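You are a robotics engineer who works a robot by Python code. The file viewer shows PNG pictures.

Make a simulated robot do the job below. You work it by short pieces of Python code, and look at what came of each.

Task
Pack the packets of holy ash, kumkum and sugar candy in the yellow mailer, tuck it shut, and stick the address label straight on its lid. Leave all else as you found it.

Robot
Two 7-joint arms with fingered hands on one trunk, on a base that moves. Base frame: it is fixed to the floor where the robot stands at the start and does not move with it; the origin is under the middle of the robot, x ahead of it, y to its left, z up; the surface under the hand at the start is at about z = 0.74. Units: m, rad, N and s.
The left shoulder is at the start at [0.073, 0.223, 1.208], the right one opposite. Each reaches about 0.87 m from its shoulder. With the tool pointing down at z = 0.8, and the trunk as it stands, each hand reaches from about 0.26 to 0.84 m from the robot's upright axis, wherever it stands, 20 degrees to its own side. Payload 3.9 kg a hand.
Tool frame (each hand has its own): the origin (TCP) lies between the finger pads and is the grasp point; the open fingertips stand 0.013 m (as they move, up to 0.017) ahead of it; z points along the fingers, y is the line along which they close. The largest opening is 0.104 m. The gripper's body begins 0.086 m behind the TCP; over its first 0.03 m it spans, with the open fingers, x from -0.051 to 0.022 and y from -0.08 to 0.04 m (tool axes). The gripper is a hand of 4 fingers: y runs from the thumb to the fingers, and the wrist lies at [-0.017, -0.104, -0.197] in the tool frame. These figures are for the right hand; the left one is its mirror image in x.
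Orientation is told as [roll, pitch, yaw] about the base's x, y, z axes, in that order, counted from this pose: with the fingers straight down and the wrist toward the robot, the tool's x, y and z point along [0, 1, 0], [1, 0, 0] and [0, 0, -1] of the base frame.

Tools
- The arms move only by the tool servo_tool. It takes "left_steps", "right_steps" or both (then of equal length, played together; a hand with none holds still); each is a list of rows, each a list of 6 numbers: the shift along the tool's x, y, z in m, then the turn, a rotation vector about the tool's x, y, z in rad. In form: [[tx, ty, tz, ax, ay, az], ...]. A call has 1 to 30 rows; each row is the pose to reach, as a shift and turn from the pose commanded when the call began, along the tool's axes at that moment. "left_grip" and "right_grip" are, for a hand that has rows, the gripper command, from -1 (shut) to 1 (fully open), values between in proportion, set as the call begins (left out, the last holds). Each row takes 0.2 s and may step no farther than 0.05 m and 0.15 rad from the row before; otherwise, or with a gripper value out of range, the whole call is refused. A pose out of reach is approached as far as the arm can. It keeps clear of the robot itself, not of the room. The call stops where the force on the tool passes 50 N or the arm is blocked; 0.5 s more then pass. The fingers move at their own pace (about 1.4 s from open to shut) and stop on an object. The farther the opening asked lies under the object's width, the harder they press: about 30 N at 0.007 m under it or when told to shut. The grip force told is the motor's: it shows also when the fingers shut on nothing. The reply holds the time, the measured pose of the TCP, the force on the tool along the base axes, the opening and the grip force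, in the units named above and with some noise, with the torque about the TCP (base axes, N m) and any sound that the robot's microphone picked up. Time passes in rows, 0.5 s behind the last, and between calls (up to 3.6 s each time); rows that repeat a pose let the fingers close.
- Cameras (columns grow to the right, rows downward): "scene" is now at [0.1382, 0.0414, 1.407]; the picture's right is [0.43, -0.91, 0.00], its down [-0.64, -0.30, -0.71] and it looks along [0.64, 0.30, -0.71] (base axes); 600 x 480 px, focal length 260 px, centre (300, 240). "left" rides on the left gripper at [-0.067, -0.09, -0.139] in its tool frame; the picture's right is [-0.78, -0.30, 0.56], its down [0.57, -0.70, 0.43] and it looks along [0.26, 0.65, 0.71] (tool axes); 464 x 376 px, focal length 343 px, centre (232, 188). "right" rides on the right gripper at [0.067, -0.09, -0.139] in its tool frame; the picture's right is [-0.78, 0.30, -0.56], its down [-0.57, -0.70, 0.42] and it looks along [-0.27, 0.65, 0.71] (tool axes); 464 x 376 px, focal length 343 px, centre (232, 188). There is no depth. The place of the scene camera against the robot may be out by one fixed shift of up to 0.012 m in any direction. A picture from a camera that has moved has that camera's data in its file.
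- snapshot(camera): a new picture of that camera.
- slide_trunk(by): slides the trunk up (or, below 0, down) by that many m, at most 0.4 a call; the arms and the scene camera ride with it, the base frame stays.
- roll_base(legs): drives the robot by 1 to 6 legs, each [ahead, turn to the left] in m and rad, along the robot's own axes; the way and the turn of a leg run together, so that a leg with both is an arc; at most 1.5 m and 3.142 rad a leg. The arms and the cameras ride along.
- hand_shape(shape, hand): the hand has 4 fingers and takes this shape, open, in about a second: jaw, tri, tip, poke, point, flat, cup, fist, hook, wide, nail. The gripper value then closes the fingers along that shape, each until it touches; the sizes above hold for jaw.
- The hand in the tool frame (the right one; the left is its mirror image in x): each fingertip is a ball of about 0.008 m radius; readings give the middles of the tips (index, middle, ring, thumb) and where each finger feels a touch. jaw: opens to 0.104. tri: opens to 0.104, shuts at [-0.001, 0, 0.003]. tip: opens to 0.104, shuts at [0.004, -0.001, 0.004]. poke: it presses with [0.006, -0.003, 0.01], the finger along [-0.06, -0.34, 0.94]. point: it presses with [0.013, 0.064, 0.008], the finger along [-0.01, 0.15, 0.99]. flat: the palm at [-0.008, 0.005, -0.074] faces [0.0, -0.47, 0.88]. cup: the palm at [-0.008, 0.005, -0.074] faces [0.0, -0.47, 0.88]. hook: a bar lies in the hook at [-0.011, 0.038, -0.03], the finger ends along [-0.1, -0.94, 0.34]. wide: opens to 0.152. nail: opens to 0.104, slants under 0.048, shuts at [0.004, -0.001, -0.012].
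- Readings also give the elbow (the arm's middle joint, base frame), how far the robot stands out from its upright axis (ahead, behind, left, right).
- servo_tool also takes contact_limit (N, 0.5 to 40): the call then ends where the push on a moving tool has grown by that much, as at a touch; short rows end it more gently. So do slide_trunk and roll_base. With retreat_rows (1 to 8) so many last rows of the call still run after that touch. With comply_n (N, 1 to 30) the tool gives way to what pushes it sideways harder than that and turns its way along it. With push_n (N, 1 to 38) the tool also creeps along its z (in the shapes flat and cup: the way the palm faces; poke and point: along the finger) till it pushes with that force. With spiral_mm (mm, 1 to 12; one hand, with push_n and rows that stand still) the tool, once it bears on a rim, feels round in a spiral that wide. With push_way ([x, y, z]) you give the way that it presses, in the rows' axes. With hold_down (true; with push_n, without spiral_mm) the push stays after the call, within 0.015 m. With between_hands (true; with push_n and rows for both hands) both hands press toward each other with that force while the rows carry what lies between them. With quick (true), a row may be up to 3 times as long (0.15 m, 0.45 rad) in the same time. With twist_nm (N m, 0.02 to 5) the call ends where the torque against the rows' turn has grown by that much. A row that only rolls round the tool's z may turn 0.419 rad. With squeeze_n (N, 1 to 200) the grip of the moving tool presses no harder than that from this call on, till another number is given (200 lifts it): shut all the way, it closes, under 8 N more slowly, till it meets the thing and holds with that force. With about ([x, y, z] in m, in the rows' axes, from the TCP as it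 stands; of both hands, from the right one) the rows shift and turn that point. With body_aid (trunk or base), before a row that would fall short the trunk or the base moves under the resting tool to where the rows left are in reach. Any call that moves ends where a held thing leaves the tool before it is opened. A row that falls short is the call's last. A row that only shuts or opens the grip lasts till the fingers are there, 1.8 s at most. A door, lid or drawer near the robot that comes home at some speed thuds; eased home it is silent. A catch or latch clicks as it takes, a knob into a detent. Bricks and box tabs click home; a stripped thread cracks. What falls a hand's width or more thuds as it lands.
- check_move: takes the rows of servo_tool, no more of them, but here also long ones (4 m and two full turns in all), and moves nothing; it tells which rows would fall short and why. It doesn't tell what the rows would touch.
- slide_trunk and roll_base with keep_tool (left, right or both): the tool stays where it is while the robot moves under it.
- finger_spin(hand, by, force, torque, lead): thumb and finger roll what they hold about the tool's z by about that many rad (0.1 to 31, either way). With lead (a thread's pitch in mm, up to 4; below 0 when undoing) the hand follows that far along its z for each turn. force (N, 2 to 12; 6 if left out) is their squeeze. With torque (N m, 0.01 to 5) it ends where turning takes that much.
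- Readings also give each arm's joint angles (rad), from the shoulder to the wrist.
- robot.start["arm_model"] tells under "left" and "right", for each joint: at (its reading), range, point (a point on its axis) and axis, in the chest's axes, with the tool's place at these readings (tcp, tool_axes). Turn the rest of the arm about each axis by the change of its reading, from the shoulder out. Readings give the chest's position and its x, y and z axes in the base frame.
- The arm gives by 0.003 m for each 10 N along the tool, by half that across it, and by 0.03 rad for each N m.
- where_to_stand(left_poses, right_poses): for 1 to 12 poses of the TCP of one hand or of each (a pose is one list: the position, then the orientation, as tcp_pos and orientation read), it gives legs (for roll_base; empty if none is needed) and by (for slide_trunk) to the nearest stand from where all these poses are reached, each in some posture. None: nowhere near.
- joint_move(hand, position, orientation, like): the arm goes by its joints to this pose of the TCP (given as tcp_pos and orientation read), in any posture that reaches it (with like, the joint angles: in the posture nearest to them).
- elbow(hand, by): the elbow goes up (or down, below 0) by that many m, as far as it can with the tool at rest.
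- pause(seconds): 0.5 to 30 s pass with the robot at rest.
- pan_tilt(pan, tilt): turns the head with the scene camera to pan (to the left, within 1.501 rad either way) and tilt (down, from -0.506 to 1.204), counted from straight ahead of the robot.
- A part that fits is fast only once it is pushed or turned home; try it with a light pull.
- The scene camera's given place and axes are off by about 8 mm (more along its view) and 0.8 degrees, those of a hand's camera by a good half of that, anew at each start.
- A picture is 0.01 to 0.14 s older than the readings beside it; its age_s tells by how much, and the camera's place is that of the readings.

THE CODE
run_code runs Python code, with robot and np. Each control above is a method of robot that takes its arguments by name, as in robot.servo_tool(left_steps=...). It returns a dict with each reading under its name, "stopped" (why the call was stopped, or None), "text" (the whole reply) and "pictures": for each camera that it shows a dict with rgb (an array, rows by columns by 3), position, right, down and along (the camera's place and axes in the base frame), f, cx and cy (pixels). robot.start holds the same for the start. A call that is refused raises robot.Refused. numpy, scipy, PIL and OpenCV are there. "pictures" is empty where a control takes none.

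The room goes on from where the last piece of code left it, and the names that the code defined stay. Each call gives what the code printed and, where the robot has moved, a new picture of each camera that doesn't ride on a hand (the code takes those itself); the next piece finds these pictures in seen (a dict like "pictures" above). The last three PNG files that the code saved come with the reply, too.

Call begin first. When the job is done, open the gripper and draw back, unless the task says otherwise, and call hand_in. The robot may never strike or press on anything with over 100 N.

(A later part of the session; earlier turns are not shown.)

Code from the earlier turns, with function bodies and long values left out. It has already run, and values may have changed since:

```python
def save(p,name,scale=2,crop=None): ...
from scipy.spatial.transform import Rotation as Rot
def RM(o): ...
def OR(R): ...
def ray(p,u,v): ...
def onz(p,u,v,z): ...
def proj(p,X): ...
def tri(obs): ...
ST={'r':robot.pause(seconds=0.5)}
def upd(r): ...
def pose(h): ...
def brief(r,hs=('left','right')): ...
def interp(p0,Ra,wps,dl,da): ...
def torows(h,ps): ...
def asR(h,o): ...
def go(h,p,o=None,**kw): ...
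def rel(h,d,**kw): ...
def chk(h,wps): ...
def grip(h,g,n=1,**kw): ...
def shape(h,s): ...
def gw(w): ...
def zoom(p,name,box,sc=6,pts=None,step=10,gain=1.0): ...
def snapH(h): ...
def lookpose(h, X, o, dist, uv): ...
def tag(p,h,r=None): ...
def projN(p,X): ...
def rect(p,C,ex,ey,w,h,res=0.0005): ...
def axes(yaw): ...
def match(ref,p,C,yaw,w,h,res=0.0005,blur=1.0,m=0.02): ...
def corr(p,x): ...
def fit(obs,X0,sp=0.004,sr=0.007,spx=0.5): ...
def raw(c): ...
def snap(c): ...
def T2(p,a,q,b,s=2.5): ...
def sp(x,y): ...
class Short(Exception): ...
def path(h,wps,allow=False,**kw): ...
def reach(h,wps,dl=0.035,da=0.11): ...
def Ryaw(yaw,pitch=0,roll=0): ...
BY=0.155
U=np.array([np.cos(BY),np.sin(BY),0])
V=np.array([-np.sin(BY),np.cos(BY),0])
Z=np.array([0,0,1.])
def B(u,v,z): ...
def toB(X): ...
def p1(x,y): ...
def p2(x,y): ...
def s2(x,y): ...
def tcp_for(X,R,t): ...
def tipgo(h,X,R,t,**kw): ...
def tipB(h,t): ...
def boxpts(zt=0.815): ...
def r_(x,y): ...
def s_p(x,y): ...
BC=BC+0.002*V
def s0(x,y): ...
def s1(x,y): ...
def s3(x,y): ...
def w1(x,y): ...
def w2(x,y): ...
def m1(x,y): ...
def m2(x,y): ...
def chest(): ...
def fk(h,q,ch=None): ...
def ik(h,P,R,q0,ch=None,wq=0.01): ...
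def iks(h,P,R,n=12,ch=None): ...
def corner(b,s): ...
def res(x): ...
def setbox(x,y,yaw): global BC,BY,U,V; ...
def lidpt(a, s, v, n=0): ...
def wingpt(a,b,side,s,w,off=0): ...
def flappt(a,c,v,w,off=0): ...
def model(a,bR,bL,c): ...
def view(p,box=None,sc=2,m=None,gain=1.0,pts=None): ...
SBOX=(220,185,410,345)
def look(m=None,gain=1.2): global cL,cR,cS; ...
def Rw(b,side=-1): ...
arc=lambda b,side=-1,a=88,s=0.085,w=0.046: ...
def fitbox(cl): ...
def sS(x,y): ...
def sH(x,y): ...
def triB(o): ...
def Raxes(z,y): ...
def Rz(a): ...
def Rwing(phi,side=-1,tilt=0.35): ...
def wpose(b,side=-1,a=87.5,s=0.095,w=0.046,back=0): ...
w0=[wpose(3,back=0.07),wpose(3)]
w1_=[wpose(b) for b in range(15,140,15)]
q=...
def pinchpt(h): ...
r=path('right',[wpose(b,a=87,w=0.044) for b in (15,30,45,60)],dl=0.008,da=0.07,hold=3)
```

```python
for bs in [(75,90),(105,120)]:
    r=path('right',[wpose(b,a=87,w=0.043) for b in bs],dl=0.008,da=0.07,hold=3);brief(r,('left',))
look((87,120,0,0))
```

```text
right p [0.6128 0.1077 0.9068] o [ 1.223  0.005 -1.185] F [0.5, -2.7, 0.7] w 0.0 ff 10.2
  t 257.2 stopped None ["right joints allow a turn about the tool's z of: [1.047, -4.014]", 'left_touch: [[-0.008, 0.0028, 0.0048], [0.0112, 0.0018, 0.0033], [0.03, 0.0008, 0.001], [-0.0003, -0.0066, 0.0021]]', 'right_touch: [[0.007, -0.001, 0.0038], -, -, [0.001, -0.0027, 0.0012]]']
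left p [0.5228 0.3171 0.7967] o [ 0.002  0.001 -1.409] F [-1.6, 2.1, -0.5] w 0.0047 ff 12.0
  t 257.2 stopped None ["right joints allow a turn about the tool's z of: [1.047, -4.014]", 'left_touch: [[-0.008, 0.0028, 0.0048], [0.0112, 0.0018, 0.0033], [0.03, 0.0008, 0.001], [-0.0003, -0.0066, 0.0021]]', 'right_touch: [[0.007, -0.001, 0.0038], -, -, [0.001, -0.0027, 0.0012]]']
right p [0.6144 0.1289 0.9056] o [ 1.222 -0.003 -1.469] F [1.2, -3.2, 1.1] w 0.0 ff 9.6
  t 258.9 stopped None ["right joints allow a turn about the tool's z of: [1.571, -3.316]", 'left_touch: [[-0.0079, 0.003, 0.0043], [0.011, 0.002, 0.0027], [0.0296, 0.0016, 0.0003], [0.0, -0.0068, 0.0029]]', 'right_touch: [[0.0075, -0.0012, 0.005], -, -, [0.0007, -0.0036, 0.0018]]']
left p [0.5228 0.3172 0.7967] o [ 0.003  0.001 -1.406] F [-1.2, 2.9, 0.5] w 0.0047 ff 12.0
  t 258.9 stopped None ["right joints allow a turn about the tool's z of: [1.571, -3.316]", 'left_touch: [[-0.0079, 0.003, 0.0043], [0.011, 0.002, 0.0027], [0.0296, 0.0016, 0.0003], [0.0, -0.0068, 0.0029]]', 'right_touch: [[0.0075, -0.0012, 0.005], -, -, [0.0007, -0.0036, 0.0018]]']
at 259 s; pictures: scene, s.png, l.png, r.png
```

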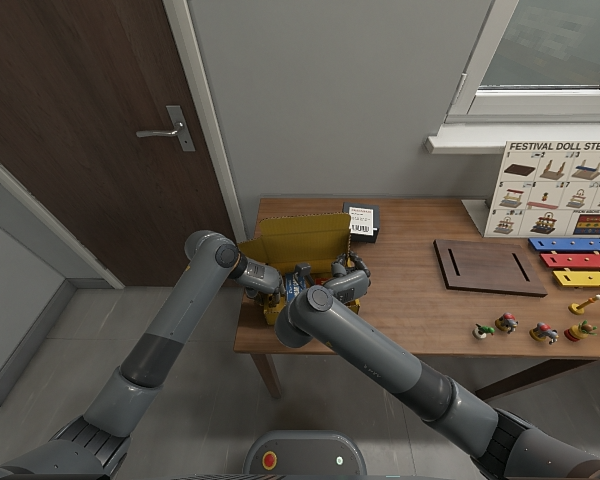

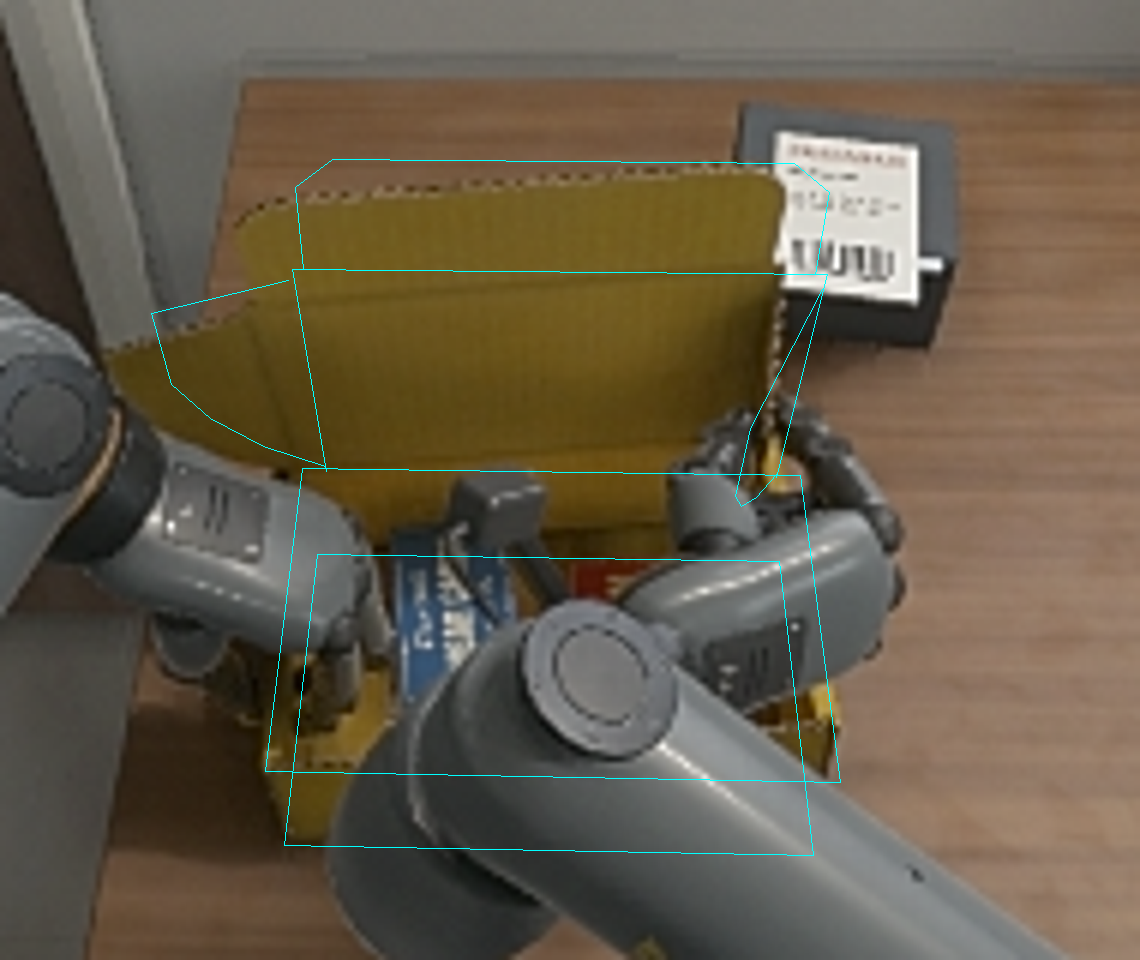

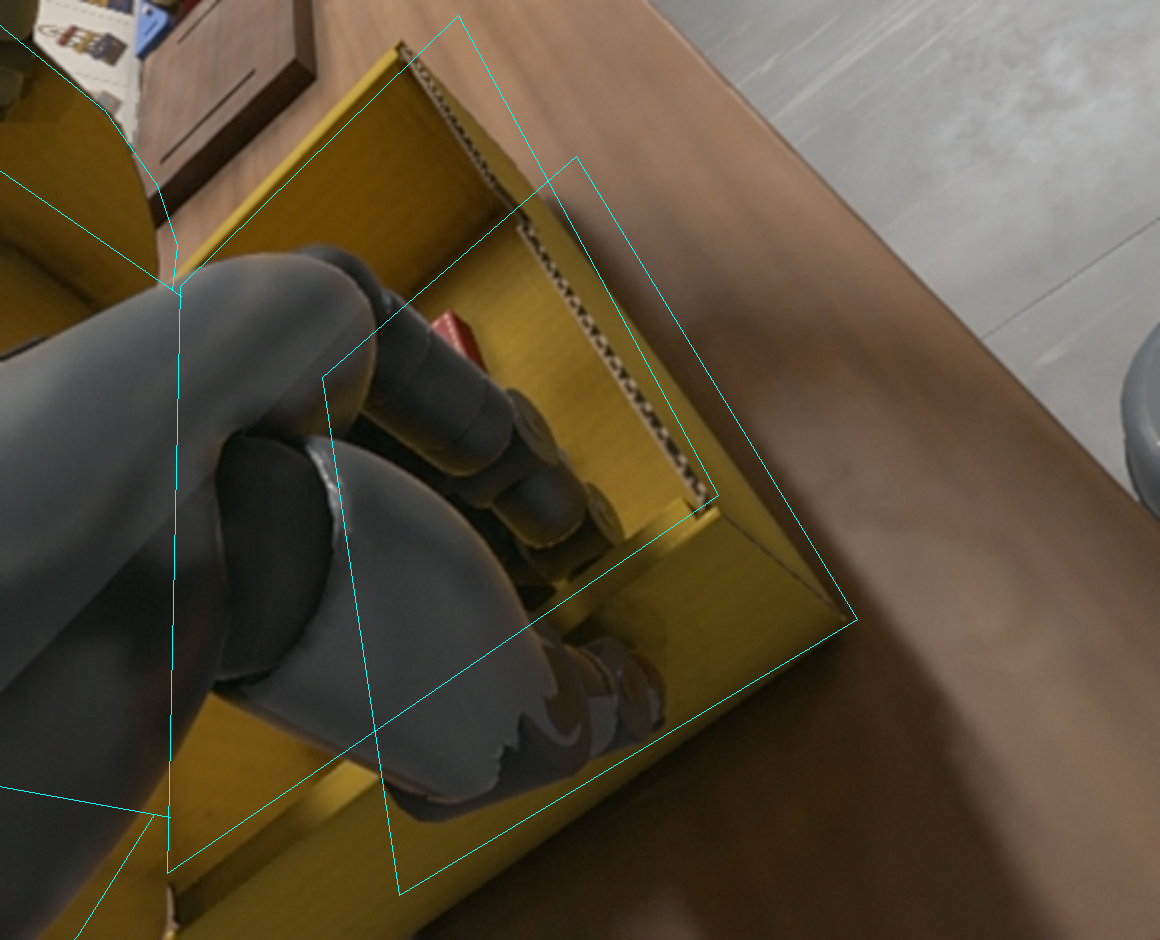

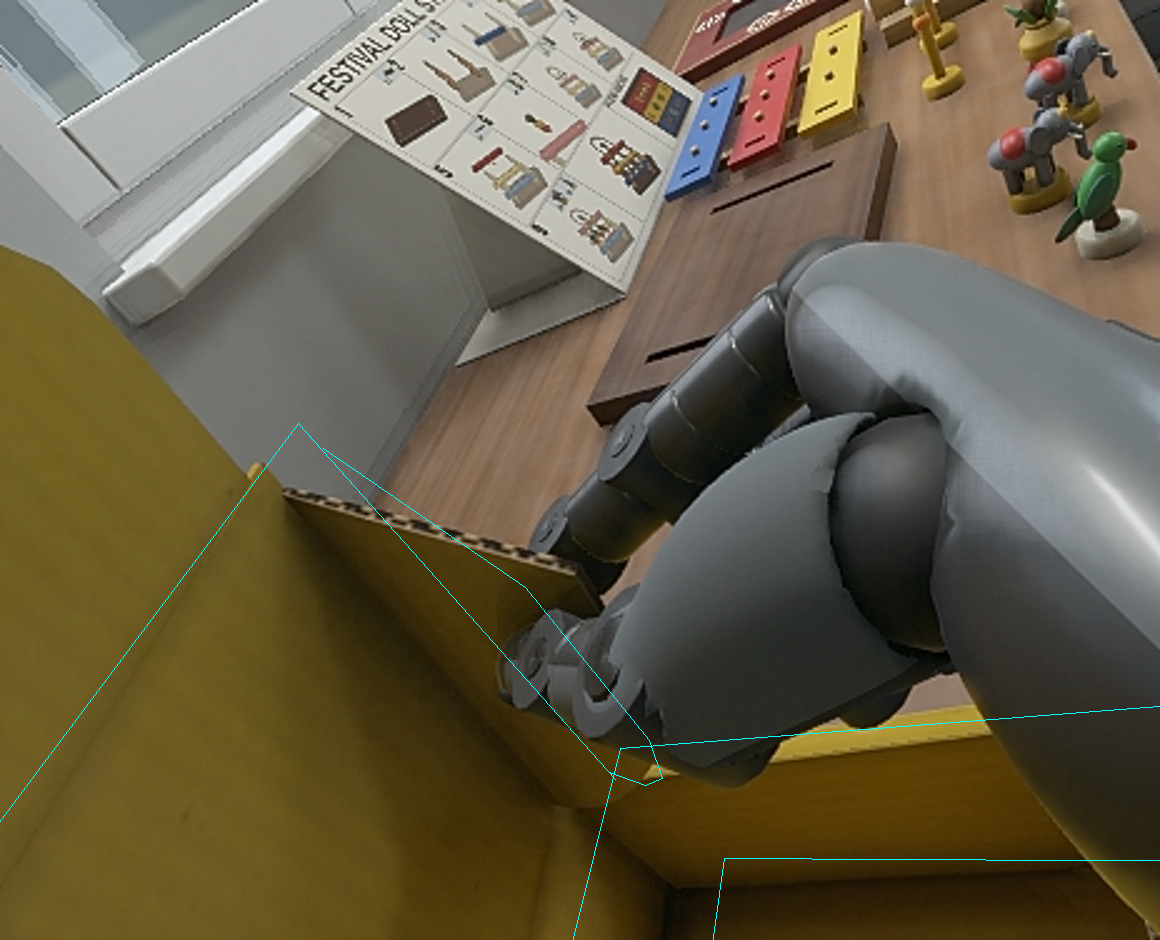

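```python
grip('left',-1,2,squeeze_n=25)
pp=pinchpt('right')
for (u,v,ph) in [(0.036,-0.072,97),(0.043,-0.060,101),(0.049,-0.052,104)]:
    R=Rwing(ph); r=tipgo('right',B(u,v,0.908),R,pp,dl=0.005,da=0.05,hold=3);brief(r,('left',))
look((87,140,0,0))
```

```text
left p [0.5228 0.3174 0.7968] o [ 0.003  0.001 -1.406] F [-2.2, 3.1, -0.2] w 0.0026 ff 24.9
  t 259.6 stopped None ["left joints allow a turn about the tool's z of: [2.269, -1.047]", 'left_touch: [[-0.008, 0.0026, 0.0035], [0.012, 0.0027, 0.0042], [0.0294, 0.0014, 0.0], [0.0003, -0.0071, 0.0033]]', 'right_touch: [[0.0068, -0.001, 0.0056], -, -, [0.0014, -0.0033, 0.0022]]']
right p [0.6162 0.1434 0.9067] o [ 1.227  0.001 -1.536] F [2.4, -4.1, 1.9] w 0.0 ff 10.3
  t 260.9 stopped None ["right joints allow a turn about the tool's z of: [1.222, -3.316]", 'left_touch: [[-0.0079, 0.0041, 0.0039], [0.0104, 0.0026, 0.004], [0.0285, 0.0001, 0.0009], [0.0003, -0.0069, 0.0029]]', 'right_touch: [[0.0085, -0.0001, 0.0047], -, -, [0.0006, -0.0046, 0.0024]]']
left p [0.5227 0.3175 0.7968] o [ 0.005  0.001 -1.406] F [-1.2, 4.4, -0.2] w 0.0028 ff 24.8
  t 260.9 stopped None ["right joints allow a turn about the tool's z of: [1.222, -3.316]", 'left_touch: [[-0.0079, 0.0041, 0.0039], [0.0104, 0.0026, 0.004], [0.0285, 0.0001, 0.0009], [0.0003, -0.0069, 0.0029]]', 'right_touch: [[0.0085, -0.0001, 0.0047], -, -, [0.0006, -0.0046, 0.0024]]']
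right p [0.621  0.1546 0.9056] o [ 1.216  0.003 -1.613] F [2.4, -5.3, 3.2] w 0.0 ff 10.2
  t 262.2 stopped None ["right joints allow a turn about the tool's z of: [0.873, -3.142]", 'left_touch: [[-0.0077, 0.0035, 0.0044], [0.01, 0.0021, 0.003], [0.0294, -0.0009, -0.0001], [-0.0005, -0.007, 0.0033]]', 'right_touch: [[0.0073, 0.0004, 0.0054], -, -, [-0.0001, -0.005, 0.0012]]']
left p [0.5222 0.3166 0.7982] o [ 0.003  0.001 -1.404] F [-3.0, 4.9, 0.2] w 0.0028 ff 25.0
  t 262.2 stopped None ["right joints allow a turn about the tool's z of: [0.873, -3.142]", 'left_touch: [[-0.0077, 0.0035, 0.0044], [0.01, 0.0021, 0.003], [0.0294, -0.0009, -0.0001], [-0.0005, -0.007, 0.0033]]', 'right_touch: [[0.0073, 0.0004, 0.0054], -, -, [-0.0001, -0.005, 0.0012]]']
right p [0.6265 0.1641 0.9077] o [ 1.222  0.002 -1.657] F [3.9, -6.6, 3.5] w 0.0 ff 10.1
  t 263.5 stopped None ["right joints allow a turn about the tool's z of: [0.698, -3.142]", 'left_touch: [[-0.0083, 0.0036, 0.0046], [0.0097, 0.0009, 0.0029], [0.0287, -0.0021, 0.0007], [0.0002, -0.0069, 0.0027]]', 'right_touch: [[0.0083, 0.001, 0.0055], -, -, [-0.0003, -0.0047, 0.0017]]']
left p [0.522  0.3169 0.7983] o [ 0.001  0.002 -1.402] F [-3.8, 5.9, -0.3] w 0.0019 ff 25.3
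  t 263.5 stopped None ["right joints allow a turn about the tool's z of: [0.698, -3.142]", 'left_touch: [[-0.0083, 0.0036, 0.0046], [0.0097, 0.0009, 0.0029], [0.0287, -0.0021, 0.0007], [0.0002, -0.0069, 0.0027]]', 'right_touch: [[0.0083, 0.001, 0.0055], -, -, [-0.0003, -0.0047, 0.0017]]']
at 264 s; pictures: scene, s.png, l.png, r.png
```

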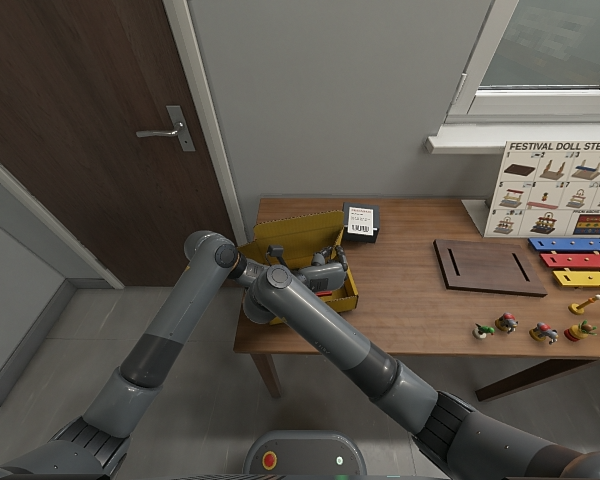

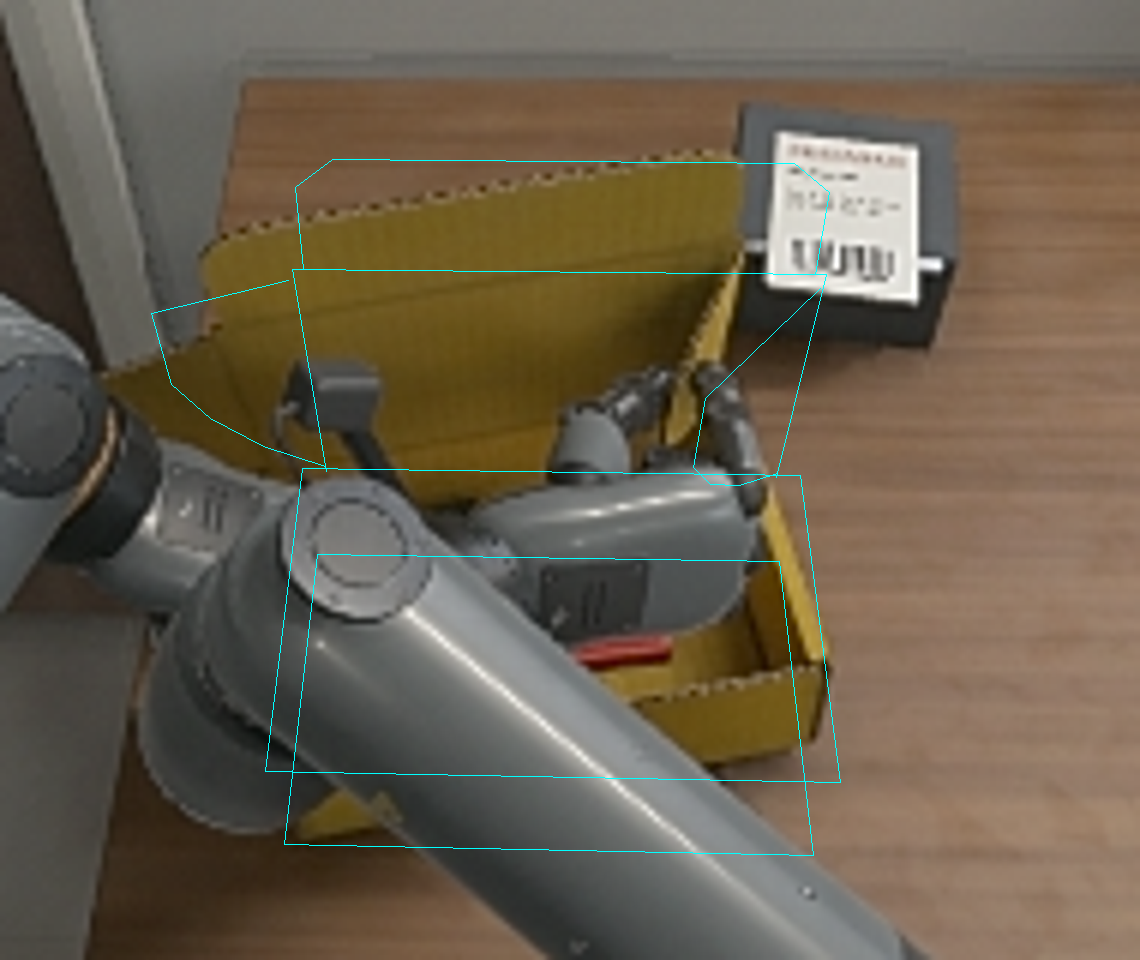

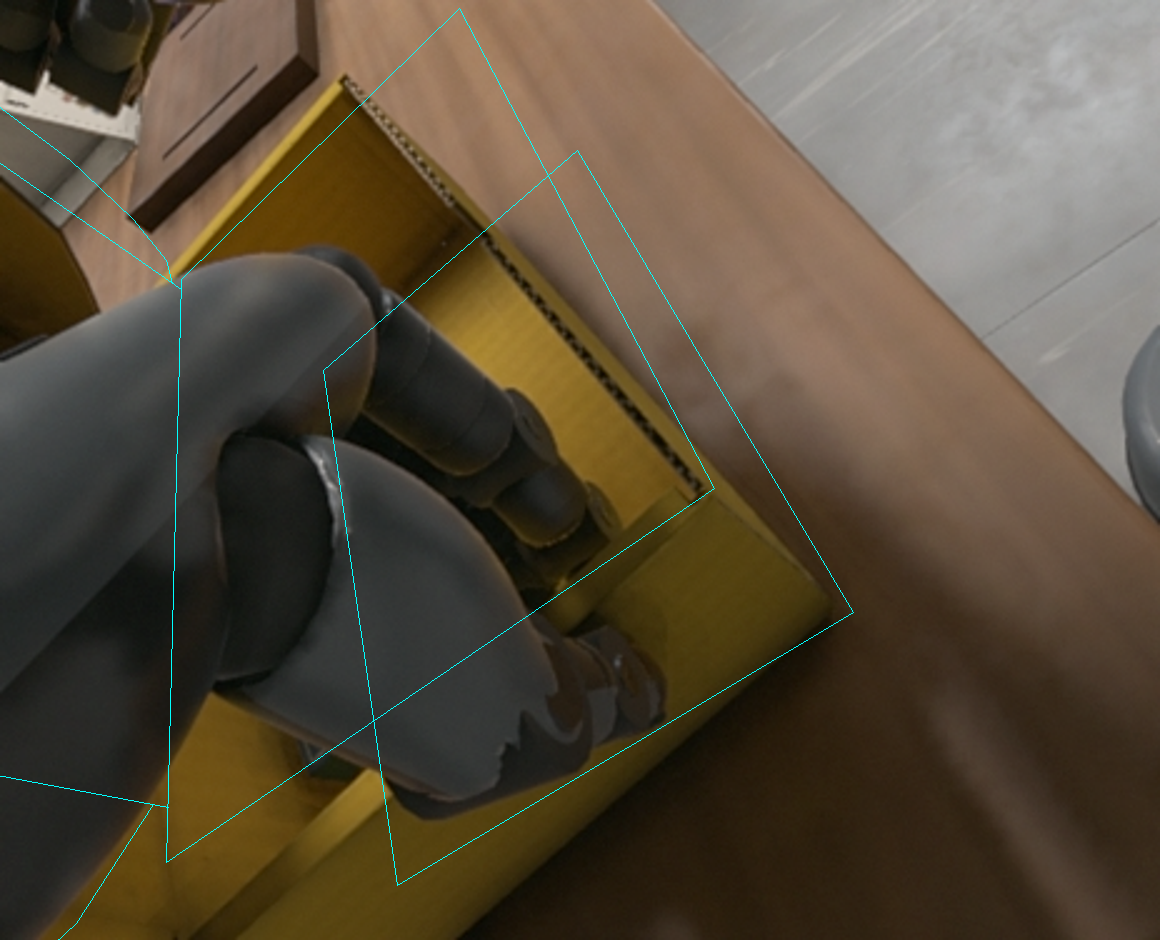

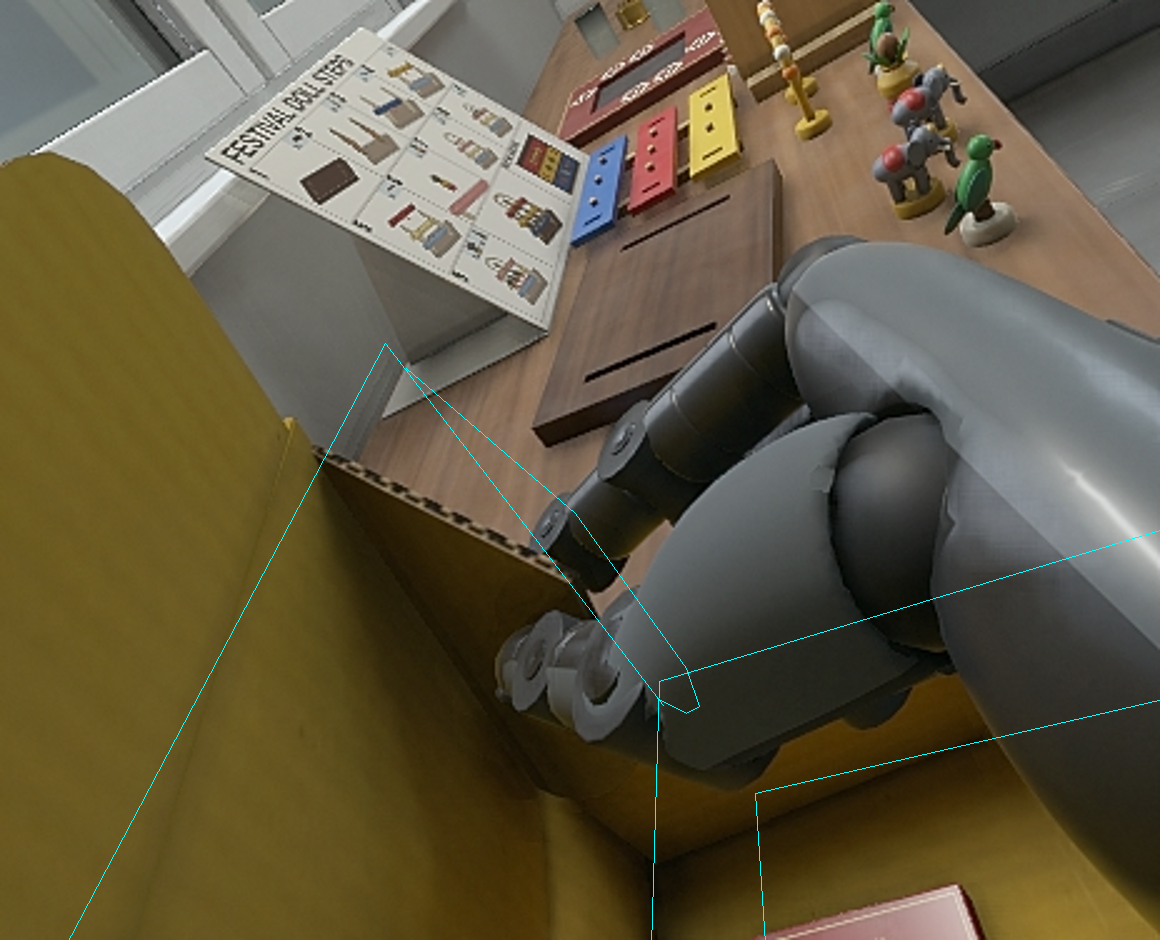

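```python
print('crease top',triB([(cS,*sS(741,255)),(cR,*sH(315,450))]),'tip',triB([(cS,*sS(690,372)),(cR,*sH(578,580))]),'lid L',toB(onz(cS,*sS(207,330),0.95)))
for b in (120,105,90,80):
    r=path('right',[wpose(b,a=86,w=0.043)],dl=0.008,da=0.07,hold=3);brief(r,('left',))
grip('right',gw(0.04),3)
P,R=pose('right')
go('right',P-0.06*R[:,2],R,dl=0.015)
P,R=wpose(30,back=0.09);go('right',P+0.03*Z,R,hold=2)
look((87,80,0,0))
```

```text
crease top (array([ 0.0758, -0.0726,  0.9588]), np.float64(2.0)) tip (array([ 0.0384, -0.0527,  0.9225]), np.float64(13.2)) lid L [0.0423 0.1364 0.95  ]
right p [0.6124 0.1317 0.9043] o [ 1.222 -0.003 -1.47 ] F [1.3, -2.3, 0.4] w 0.0 ff 9.9
  t 265.2 stopped None ["right joints allow a turn about the tool's z of: [1.222, -3.316]", 'left_touch: [[-0.0087, 0.0035, 0.0037], [0.0107, 0.003, 0.0043], [0.0309, 0.0002, -0.0005], [0.0006, -0.006, 0.0028]]', 'right_touch: [[0.0077, -0.0001, 0.0048], -, -, [-0.0002, -0.004, 0.002]]']
left p [0.5218 0.3153 0.7964] o [ 0.002 -0.001 -1.409] F [-1.8, 2.5, -0.1] w 0.0024 ff 24.3
  t 265.2 stopped None ["right joints allow a turn about the tool's z of: [1.222, -3.316]", 'left_touch: [[-0.0087, 0.0035, 0.0037], [0.0107, 0.003, 0.0043], [0.0309, 0.0002, -0.0005], [0.0006, -0.006, 0.0028]]', 'right_touch: [[0.0077, -0.0001, 0.0048], -, -, [-0.0002, -0.004, 0.002]]']
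right p [0.6101 0.1196 0.9037] o [ 1.217  0.002 -1.32 ] F [2.4, -1.6, -0.9] w 0.0 ff 9.8
  t 266.5 stopped None ["right joints allow a turn about the tool's z of: [1.396, -3.316]", 'left_touch: [[-0.0081, 0.0035, 0.0044], [0.0113, 0.0029, 0.0044], [0.0302, 0.0017, 0.0005], [0.0017, -0.0063, 0.0028]]', 'right_touch: [[0.0071, 0.0, 0.0049], -, -, [0.0007, -0.0036, 0.0022]]']
left p [0.5221 0.3151 0.7964] o [ 0.004 -0.001 -1.41 ] F [-0.5, 1.4, 0.1] w 0.0024 ff 25.3
  t 266.5 stopped None ["right joints allow a turn about the tool's z of: [1.396, -3.316]", 'left_touch: [[-0.0081, 0.0035, 0.0044], [0.0113, 0.0029, 0.0044], [0.0302, 0.0017, 0.0005], [0.0017, -0.0063, 0.0028]]', 'right_touch: [[0.0071, 0.0, 0.0049], -, -, [0.0007, -0.0036, 0.0022]]']
right p [0.6114 0.107  0.9042] o [ 1.217  0.    -1.176] F [0.3, -0.9, 0.3] w 0.0 ff 10.1
  t 268.0 stopped None ["right joints allow a turn about the tool's z of: [1.047, -3.491]", 'left_touch: [[-0.0092, 0.0041, 0.0035], [0.0103, 0.0031, 0.0042], [0.0298, 0.0031, 0.0009], [0.0006, -0.0054, 0.0023]]', 'right_touch: [[0.0072, -0.0017, 0.0052], -, -, [-0.0005, -0.0042, 0.0025]]']
left p [0.5222 0.3149 0.7966] o [ 0.004 -0.001 -1.41 ] F [-0.9, 1.0, 0.4] w 0.0022 ff 25.3
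  t 268.0 stopped None ["right joints allow a turn about the tool's z of: [1.047, -3.491]", 'left_touch: [[-0.0092, 0.0041, 0.0035], [0.0103, 0.0031, 0.0042], [0.0298, 0.0031, 0.0009], [0.0006, -0.0054, 0.0023]]', 'right_touch: [[0.0072, -0.0017, 0.0052], -, -, [-0.0005, -0.0042, 0.0025]]']
right p [0.6128 0.1    0.9049] o [ 1.225  0.003 -1.094] F [0.2, -1.0, -0.4] w 0.0 ff 9.8
  t 269.3 stopped None ["right joints allow a turn about the tool's z of: [1.047, -6.283]", 'left_touch: [[-0.0073, 0.0032, 0.0036], [0.0111, 0.0038, 0.0036], [0.0293, 0.0036, 0.0007], [0.0007, -0.0068, 0.0037]]', 'right_touch: [[0.0067, -0.0008, 0.0057], -, -, [0.0007, -0.0051, 0.0023]]']
left p [0.5224 0.3154 0.7963] o [ 0.002 -0.001 -1.412] F [-0.4, 0.4, -0.8] w 0.0012 ff 24.7
  t 269.3 stopped None ["right joints allow a turn about the tool's z of: [1.047, -6.283]", 'left_touch: [[-0.0073, 0.0032, 0.0036], [0.0111, 0.0038, 0.0036], [0.0293, 0.0036, 0.0007], [0.0007, -0.0068, 0.0037]]', 'right_touch: [[0.0067, -0.0008, 0.0057], -, -, [0.0007, -0.0051, 0.0023]]']
right p [0.6129 0.1002 0.9048] o [ 1.226  0.    -1.084] F [0.1, -0.8, -0.2] w 0.0409 ff 0.0
  t 271.1 stopped None ["right joints allow a turn about the tool's z of: [1.047, -6.283]", 'left_touch: [[-0.0071, 0.0038, 0.0036], [0.011, 0.0028, 0.0047], [0.03, 0.0029, 0.0019], [0.0002, -0.0059, 0.003]]']
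right p [0.5632 0.0727 0.9249] o [ 1.226  0.    -1.084] F [0.5, 0.1, 0.3] w 0.0409 ff 0.1
  t 272.5 stopped None ["right joints allow a turn about the tool's z of: [0.698, -3.316]", 'left_touch: [[-0.0075, 0.0037, 0.0031], [0.0108, 0.0025, 0.0037], [0.0299, 0.003, 0.0007], [-0.0008, -0.0063, 0.0031]]']
right p [ 0.6116 -0.0072  0.9689] o [ 1.219  0.001 -0.37 ] F [-0.4, -0.6, 0.6] w 0.0409 ff 0.0
  t 274.4 stopped None ["right joints allow a turn about the tool's z of: [0.175, -3.665]", 'left_touch: [[-0.0081, 0.004, 0.0034], [0.0109, 0.0032, 0.0042], [0.0295, 0.0021, 0.0016], [-0.0003, -0.0058, 0.003]]']
at 274 s; pictures: scene, s.png, l.png, r.png
```

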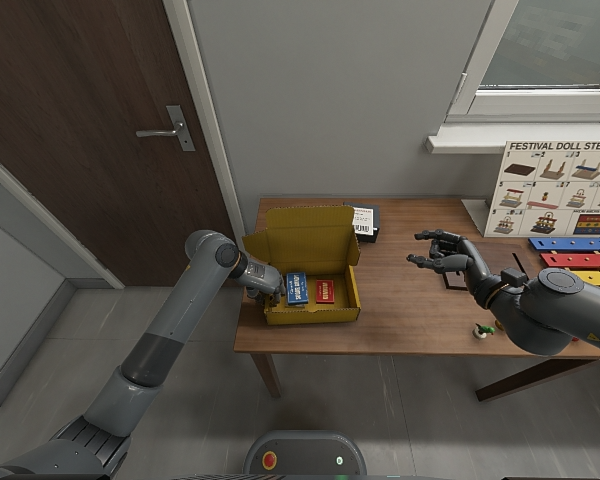

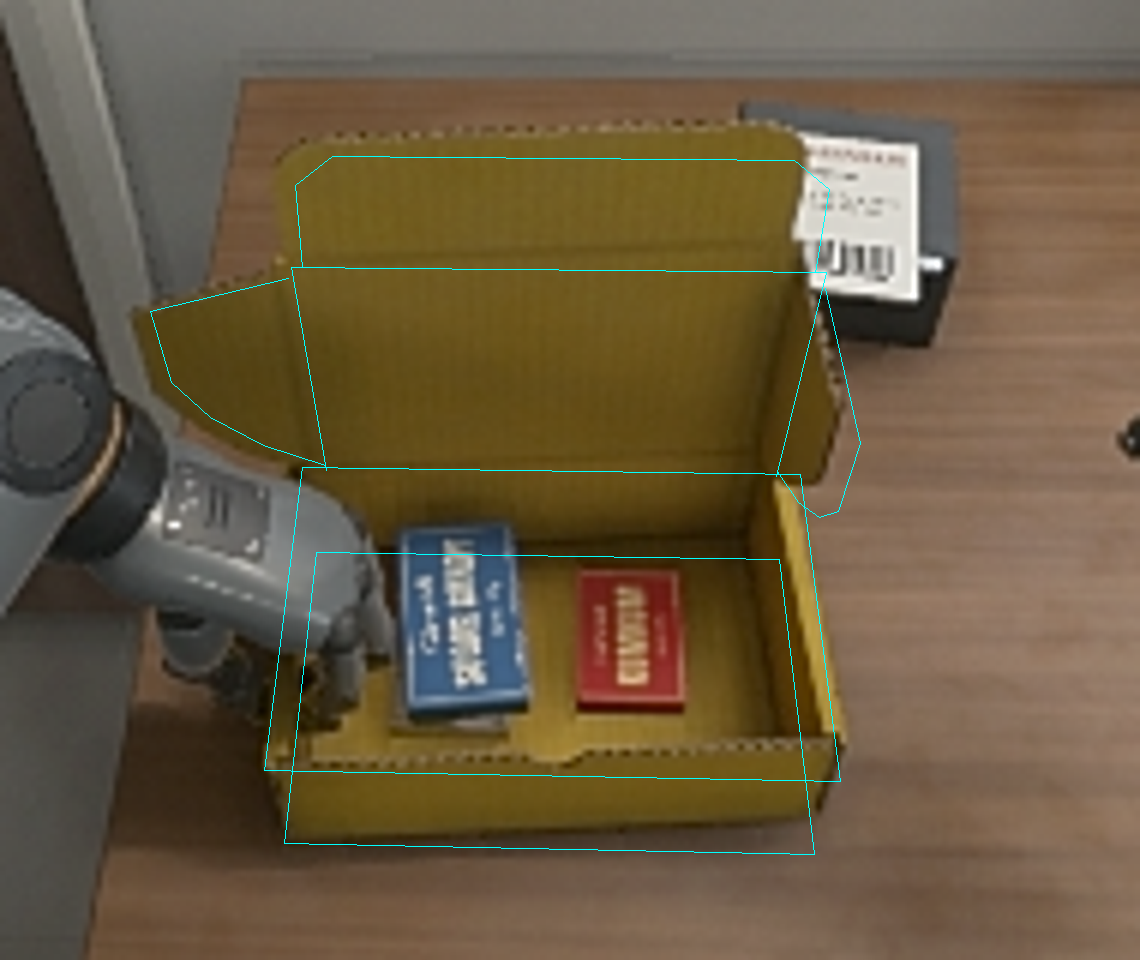

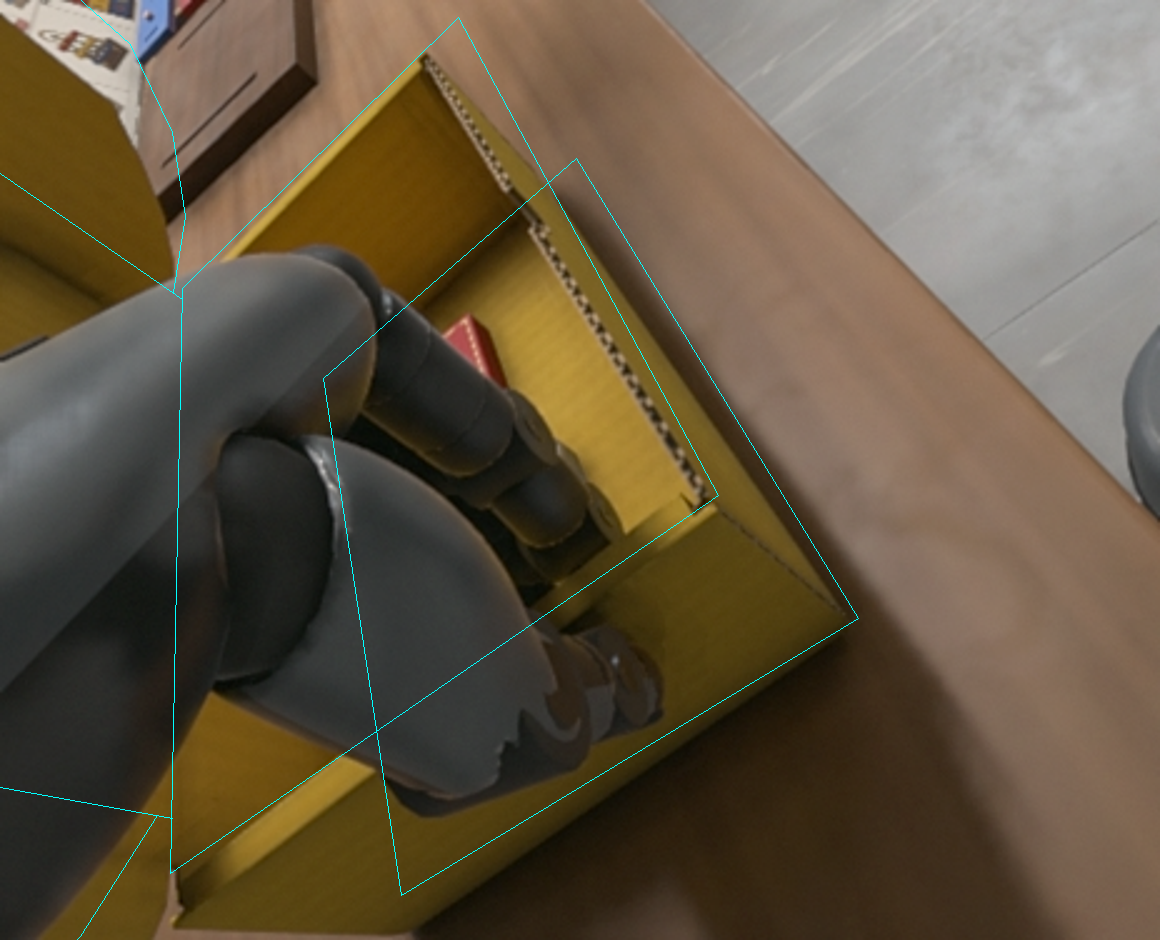

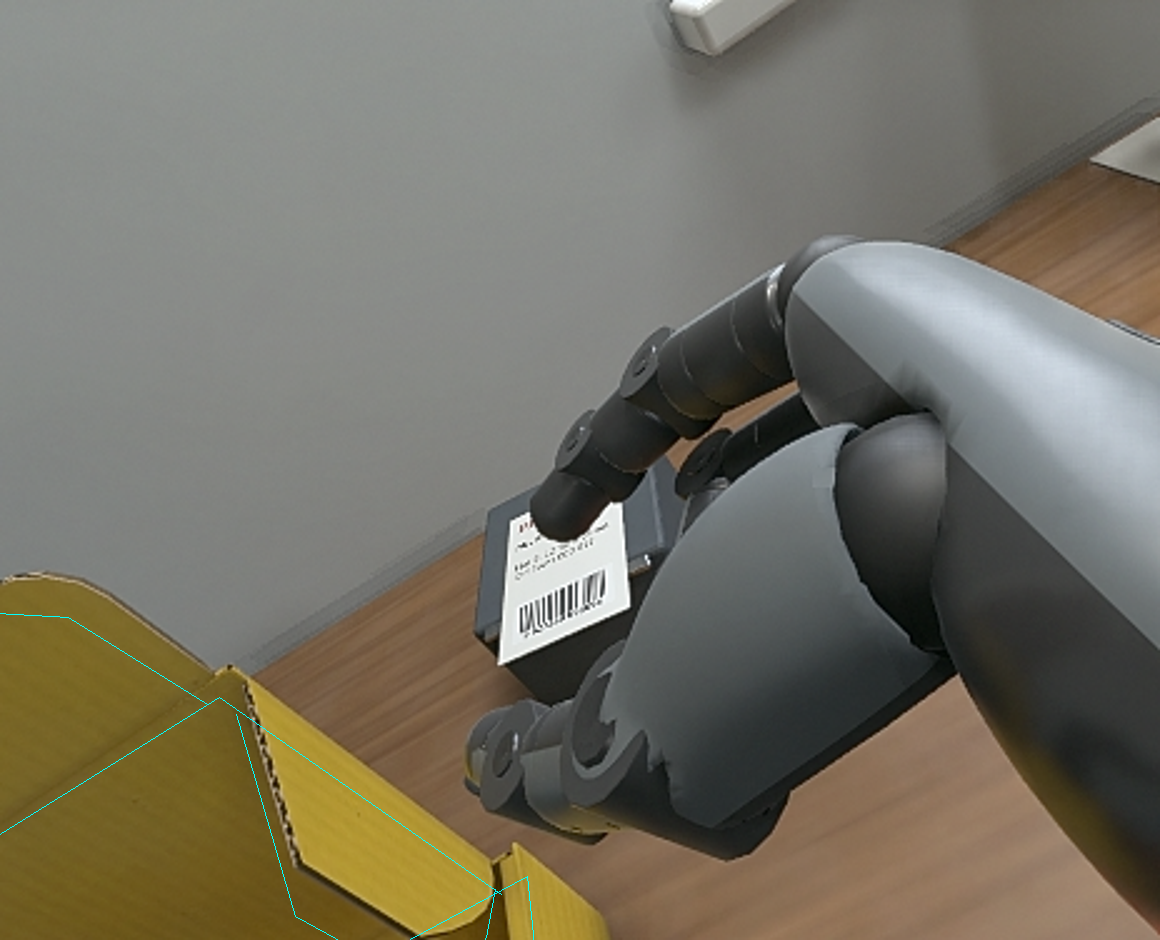

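```python
x=fitbox([(cS,(-1,1,1),sS(264,767)),(cS,(-1,-1,1),sS(846,741)),(cS,(-1,-1,0),sS(818,816)),(cS,(-1,1,0),sS(287,840)),(cL,(-1,-1,1),sH(424,52)),(cL,(-1,1,1),sH(718,508)),(cL,(-1,1,0),sH(852,627)),(cR,(1,-1,1),sH(516,843))])
setbox(*x)
print('crease top',triB([(cS,*sS(803,258)),(cR,*sH(247,685))]),'tip',triB([(cS,*sS(839,398)),(cR,*sH(296,866))]))
view(cS,SBOX,6,(88,87,0,0),1.2).save('s.png');view(cR,None,2.5,(88,87,0,0),1.2).save('r.png')
```

```text
[0.582  0.2178 0.2142] [ 0.1 -0.3 -2.2  0.5 -1.8  0.5 -0.5 -0.3  1.1 -0.3 -3.4 -1.6 -0.7 -1.1
 -5.2  4. ]
crease top (array([ 0.0693, -0.1085,  0.948 ]), np.float64(0.5)) tip (array([ 0.0116, -0.1156,  0.9265]), np.float64(3.4))
at 274 s; pictures: s.png, r.png
```

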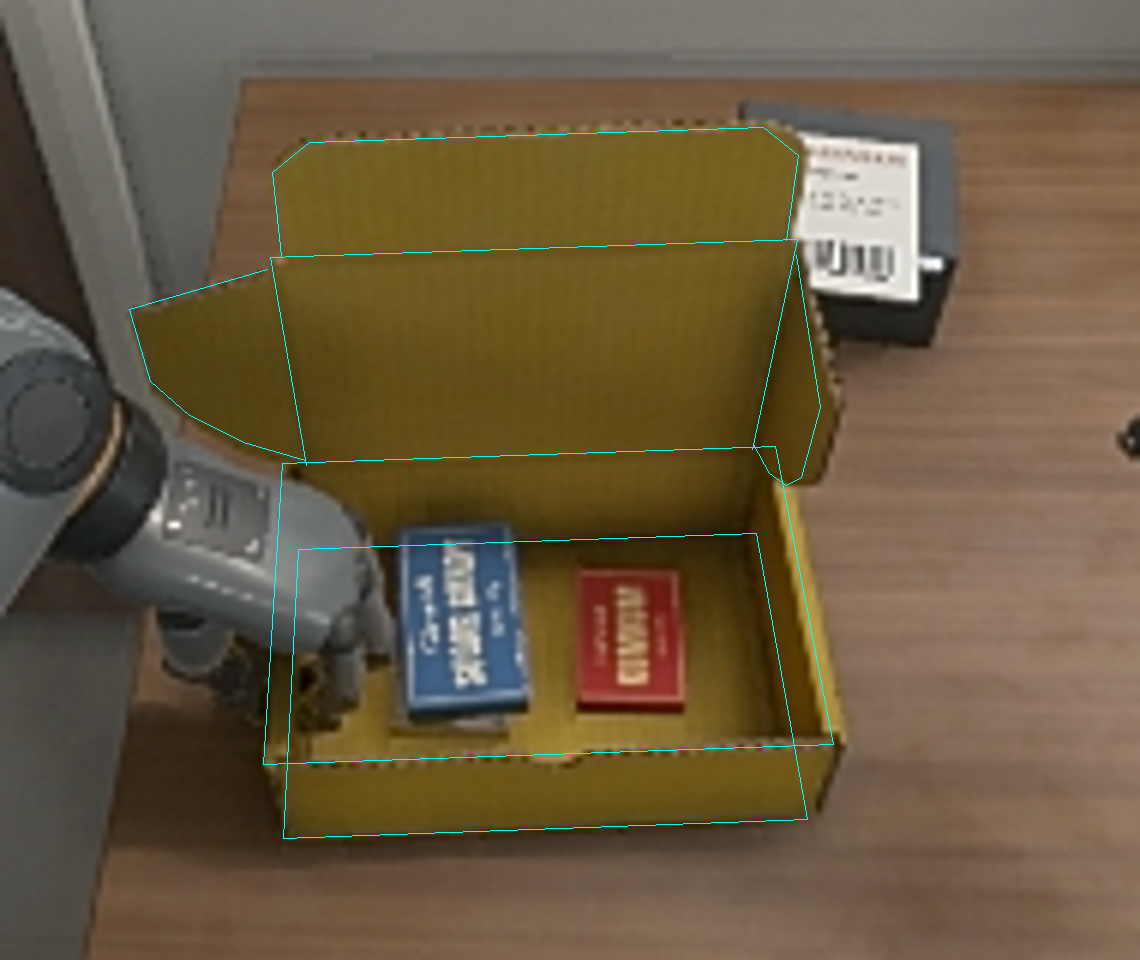

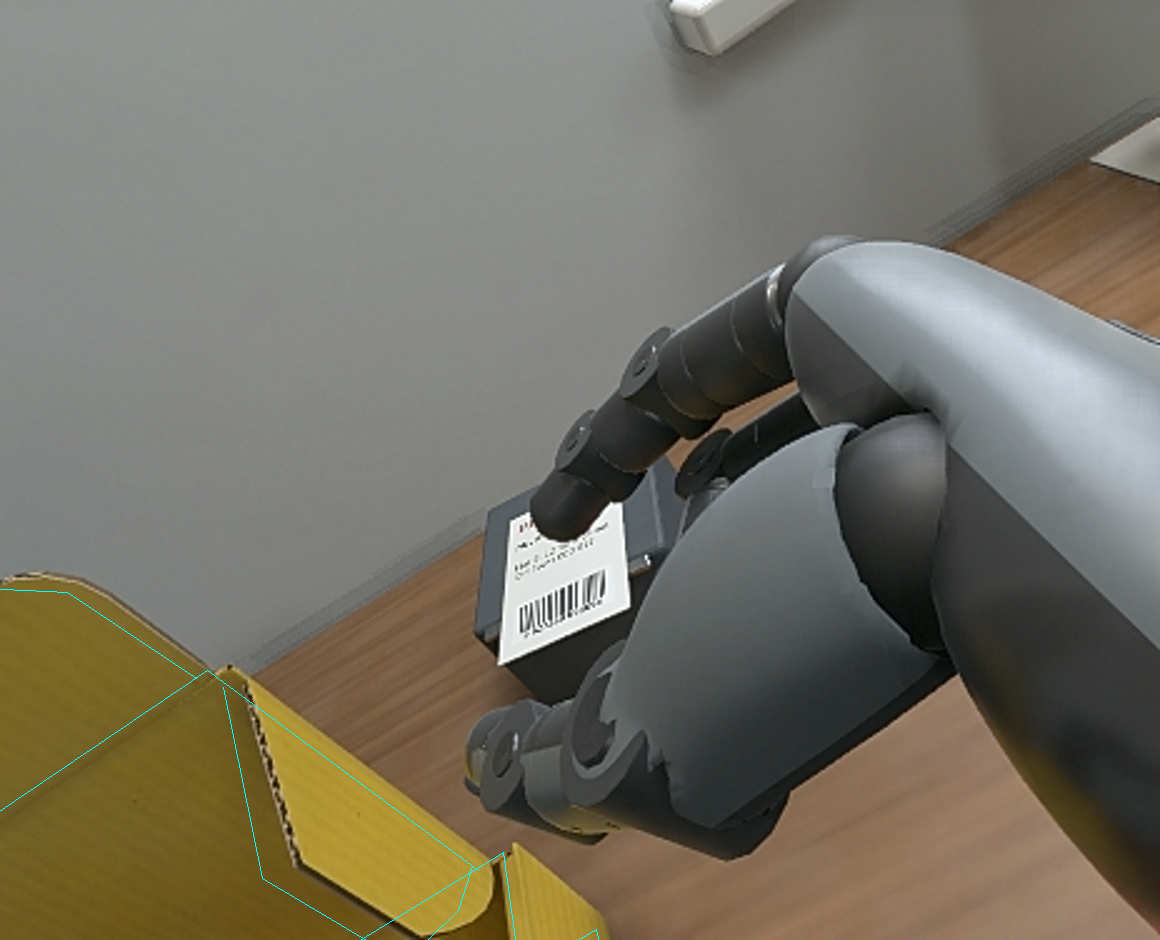

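```python
setbox(0.5818,0.2162,0.212)
def fpose(a,c,pitch,v=-0.03,w=0.043,back=0):
    R=Ryaw(BY,pitch)
    return (tcp_for(flappt(a,c,v,w),R,[0,-0.003,0.003])-back*R[:,2],R)
FP=[(84,15,-0.25),(80,30,-0.55),(80,45,-0.8),(83,60,-0.98),(86,75,-1.12),(89,90,-1.25),(92,105,-1.35),(94,120,-1.42),(95,130,-1.45)]
w0=[(B(0.03,-0.2,1.06),Raxes([0.2,0.6,-0.8],U)),fpose(88,0,0.05,back=0.065),fpose(88,0,0.05)]
w1_=[fpose(*f) for f in FP]
shape('right','tri')
reach('right',w0+w1_)
q=np.array(ST['r']['right_joint angles'])
for P,R in w0+w1_:
    q,e,mg=ik('right',P,R,q);pp_=fk('right',q)[2];print(np.round(q,2),round(e,3),round(mg,2),np.round(toB(pp_[3]),2),np.round(toB(pp_[5]),2))
```

```text
right tri [[0.0116, 0.058, 0.0033], [-0.0108, 0.0531, 0.004], [-0.029, -0.0082, -0.0542], [0.0003, -0.06, 0.0006]] 0.1003
right right hand would fall short: row 4, 5, 6, 7, 8, 9, 10, 11, 12, 13, 14, 15, 16, 17, 18 (row 4: joint 2, 5 at its end (1 is at the shoulder); short by 0.05 m and 0.209 rad; another posture of the arm reaches the last pose; with body_aid the robot looks for a place from which the rows are in reach)
[-0.29  2.52  0.1   2.34  2.76  0.33  0.24] 0.003 0.05 [-0.37 -0.36  1.43] [-0.13 -0.3   1.18]
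[-1.15  2.57  1.28  2.12  1.23 -0.89  1.48] 0.203 0.0 [-0.27 -0.36  1.35] [-0.05 -0.1   1.27]
[-1.15  2.57  1.09  2.17  1.02 -0.74  1.64] 0.277 0.0 [-0.27 -0.37  1.35] [-0.06 -0.11  1.21]
[-1.15  2.57  0.98  2.28  0.51 -0.84  2.02] 0.196 0.0 [-0.27 -0.37  1.34] [-0.12 -0.1   1.18]
[-1.15  2.57  0.82  2.37  0.03 -1.01  2.31] 0.235 0.0 [-0.27 -0.37  1.34] [-0.17 -0.1   1.14]
[-1.15  2.57  0.69  2.38 -0.27 -1.13  2.46] 0.342 0.0 [-0.27 -0.37  1.34] [-0.19 -0.12  1.11]
[-1.15  2.57  0.62  2.36 -0.45 -1.19  2.53] 0.446 0.0 [-0.27 -0.38  1.34] [-0.2  -0.14  1.1 ]
[-1.15  2.57  0.57  2.33 -0.57 -1.22  2.57] 0.542 0.0 [-0.27 -0.38  1.33] [-0.2  -0.15  1.09]
[-1.15  2.57  0.54  2.3  -0.66 -1.24  2.61] 0.641 0.0 [-0.27 -0.38  1.33] [-0.2  -0.16  1.08]
[-1.15  2.57  0.52  2.26 -0.73 -1.25  2.63] 0.728 0.0 [-0.27 -0.38  1.33] [-0.19 -0.17  1.07]
[-1.15  2.57  0.51  2.23 -0.77 -1.24  2.65] 0.801 0.0 [-0.27 -0.38  1.33] [-0.19 -0.18  1.07]
[-1.15  2.57  0.5   2.22 -0.78 -1.23  2.66] 0.841 0.0 [-0.27 -0.38  1.33] [-0.19 -0.18  1.07]
at 275 s; pictures: scene
```

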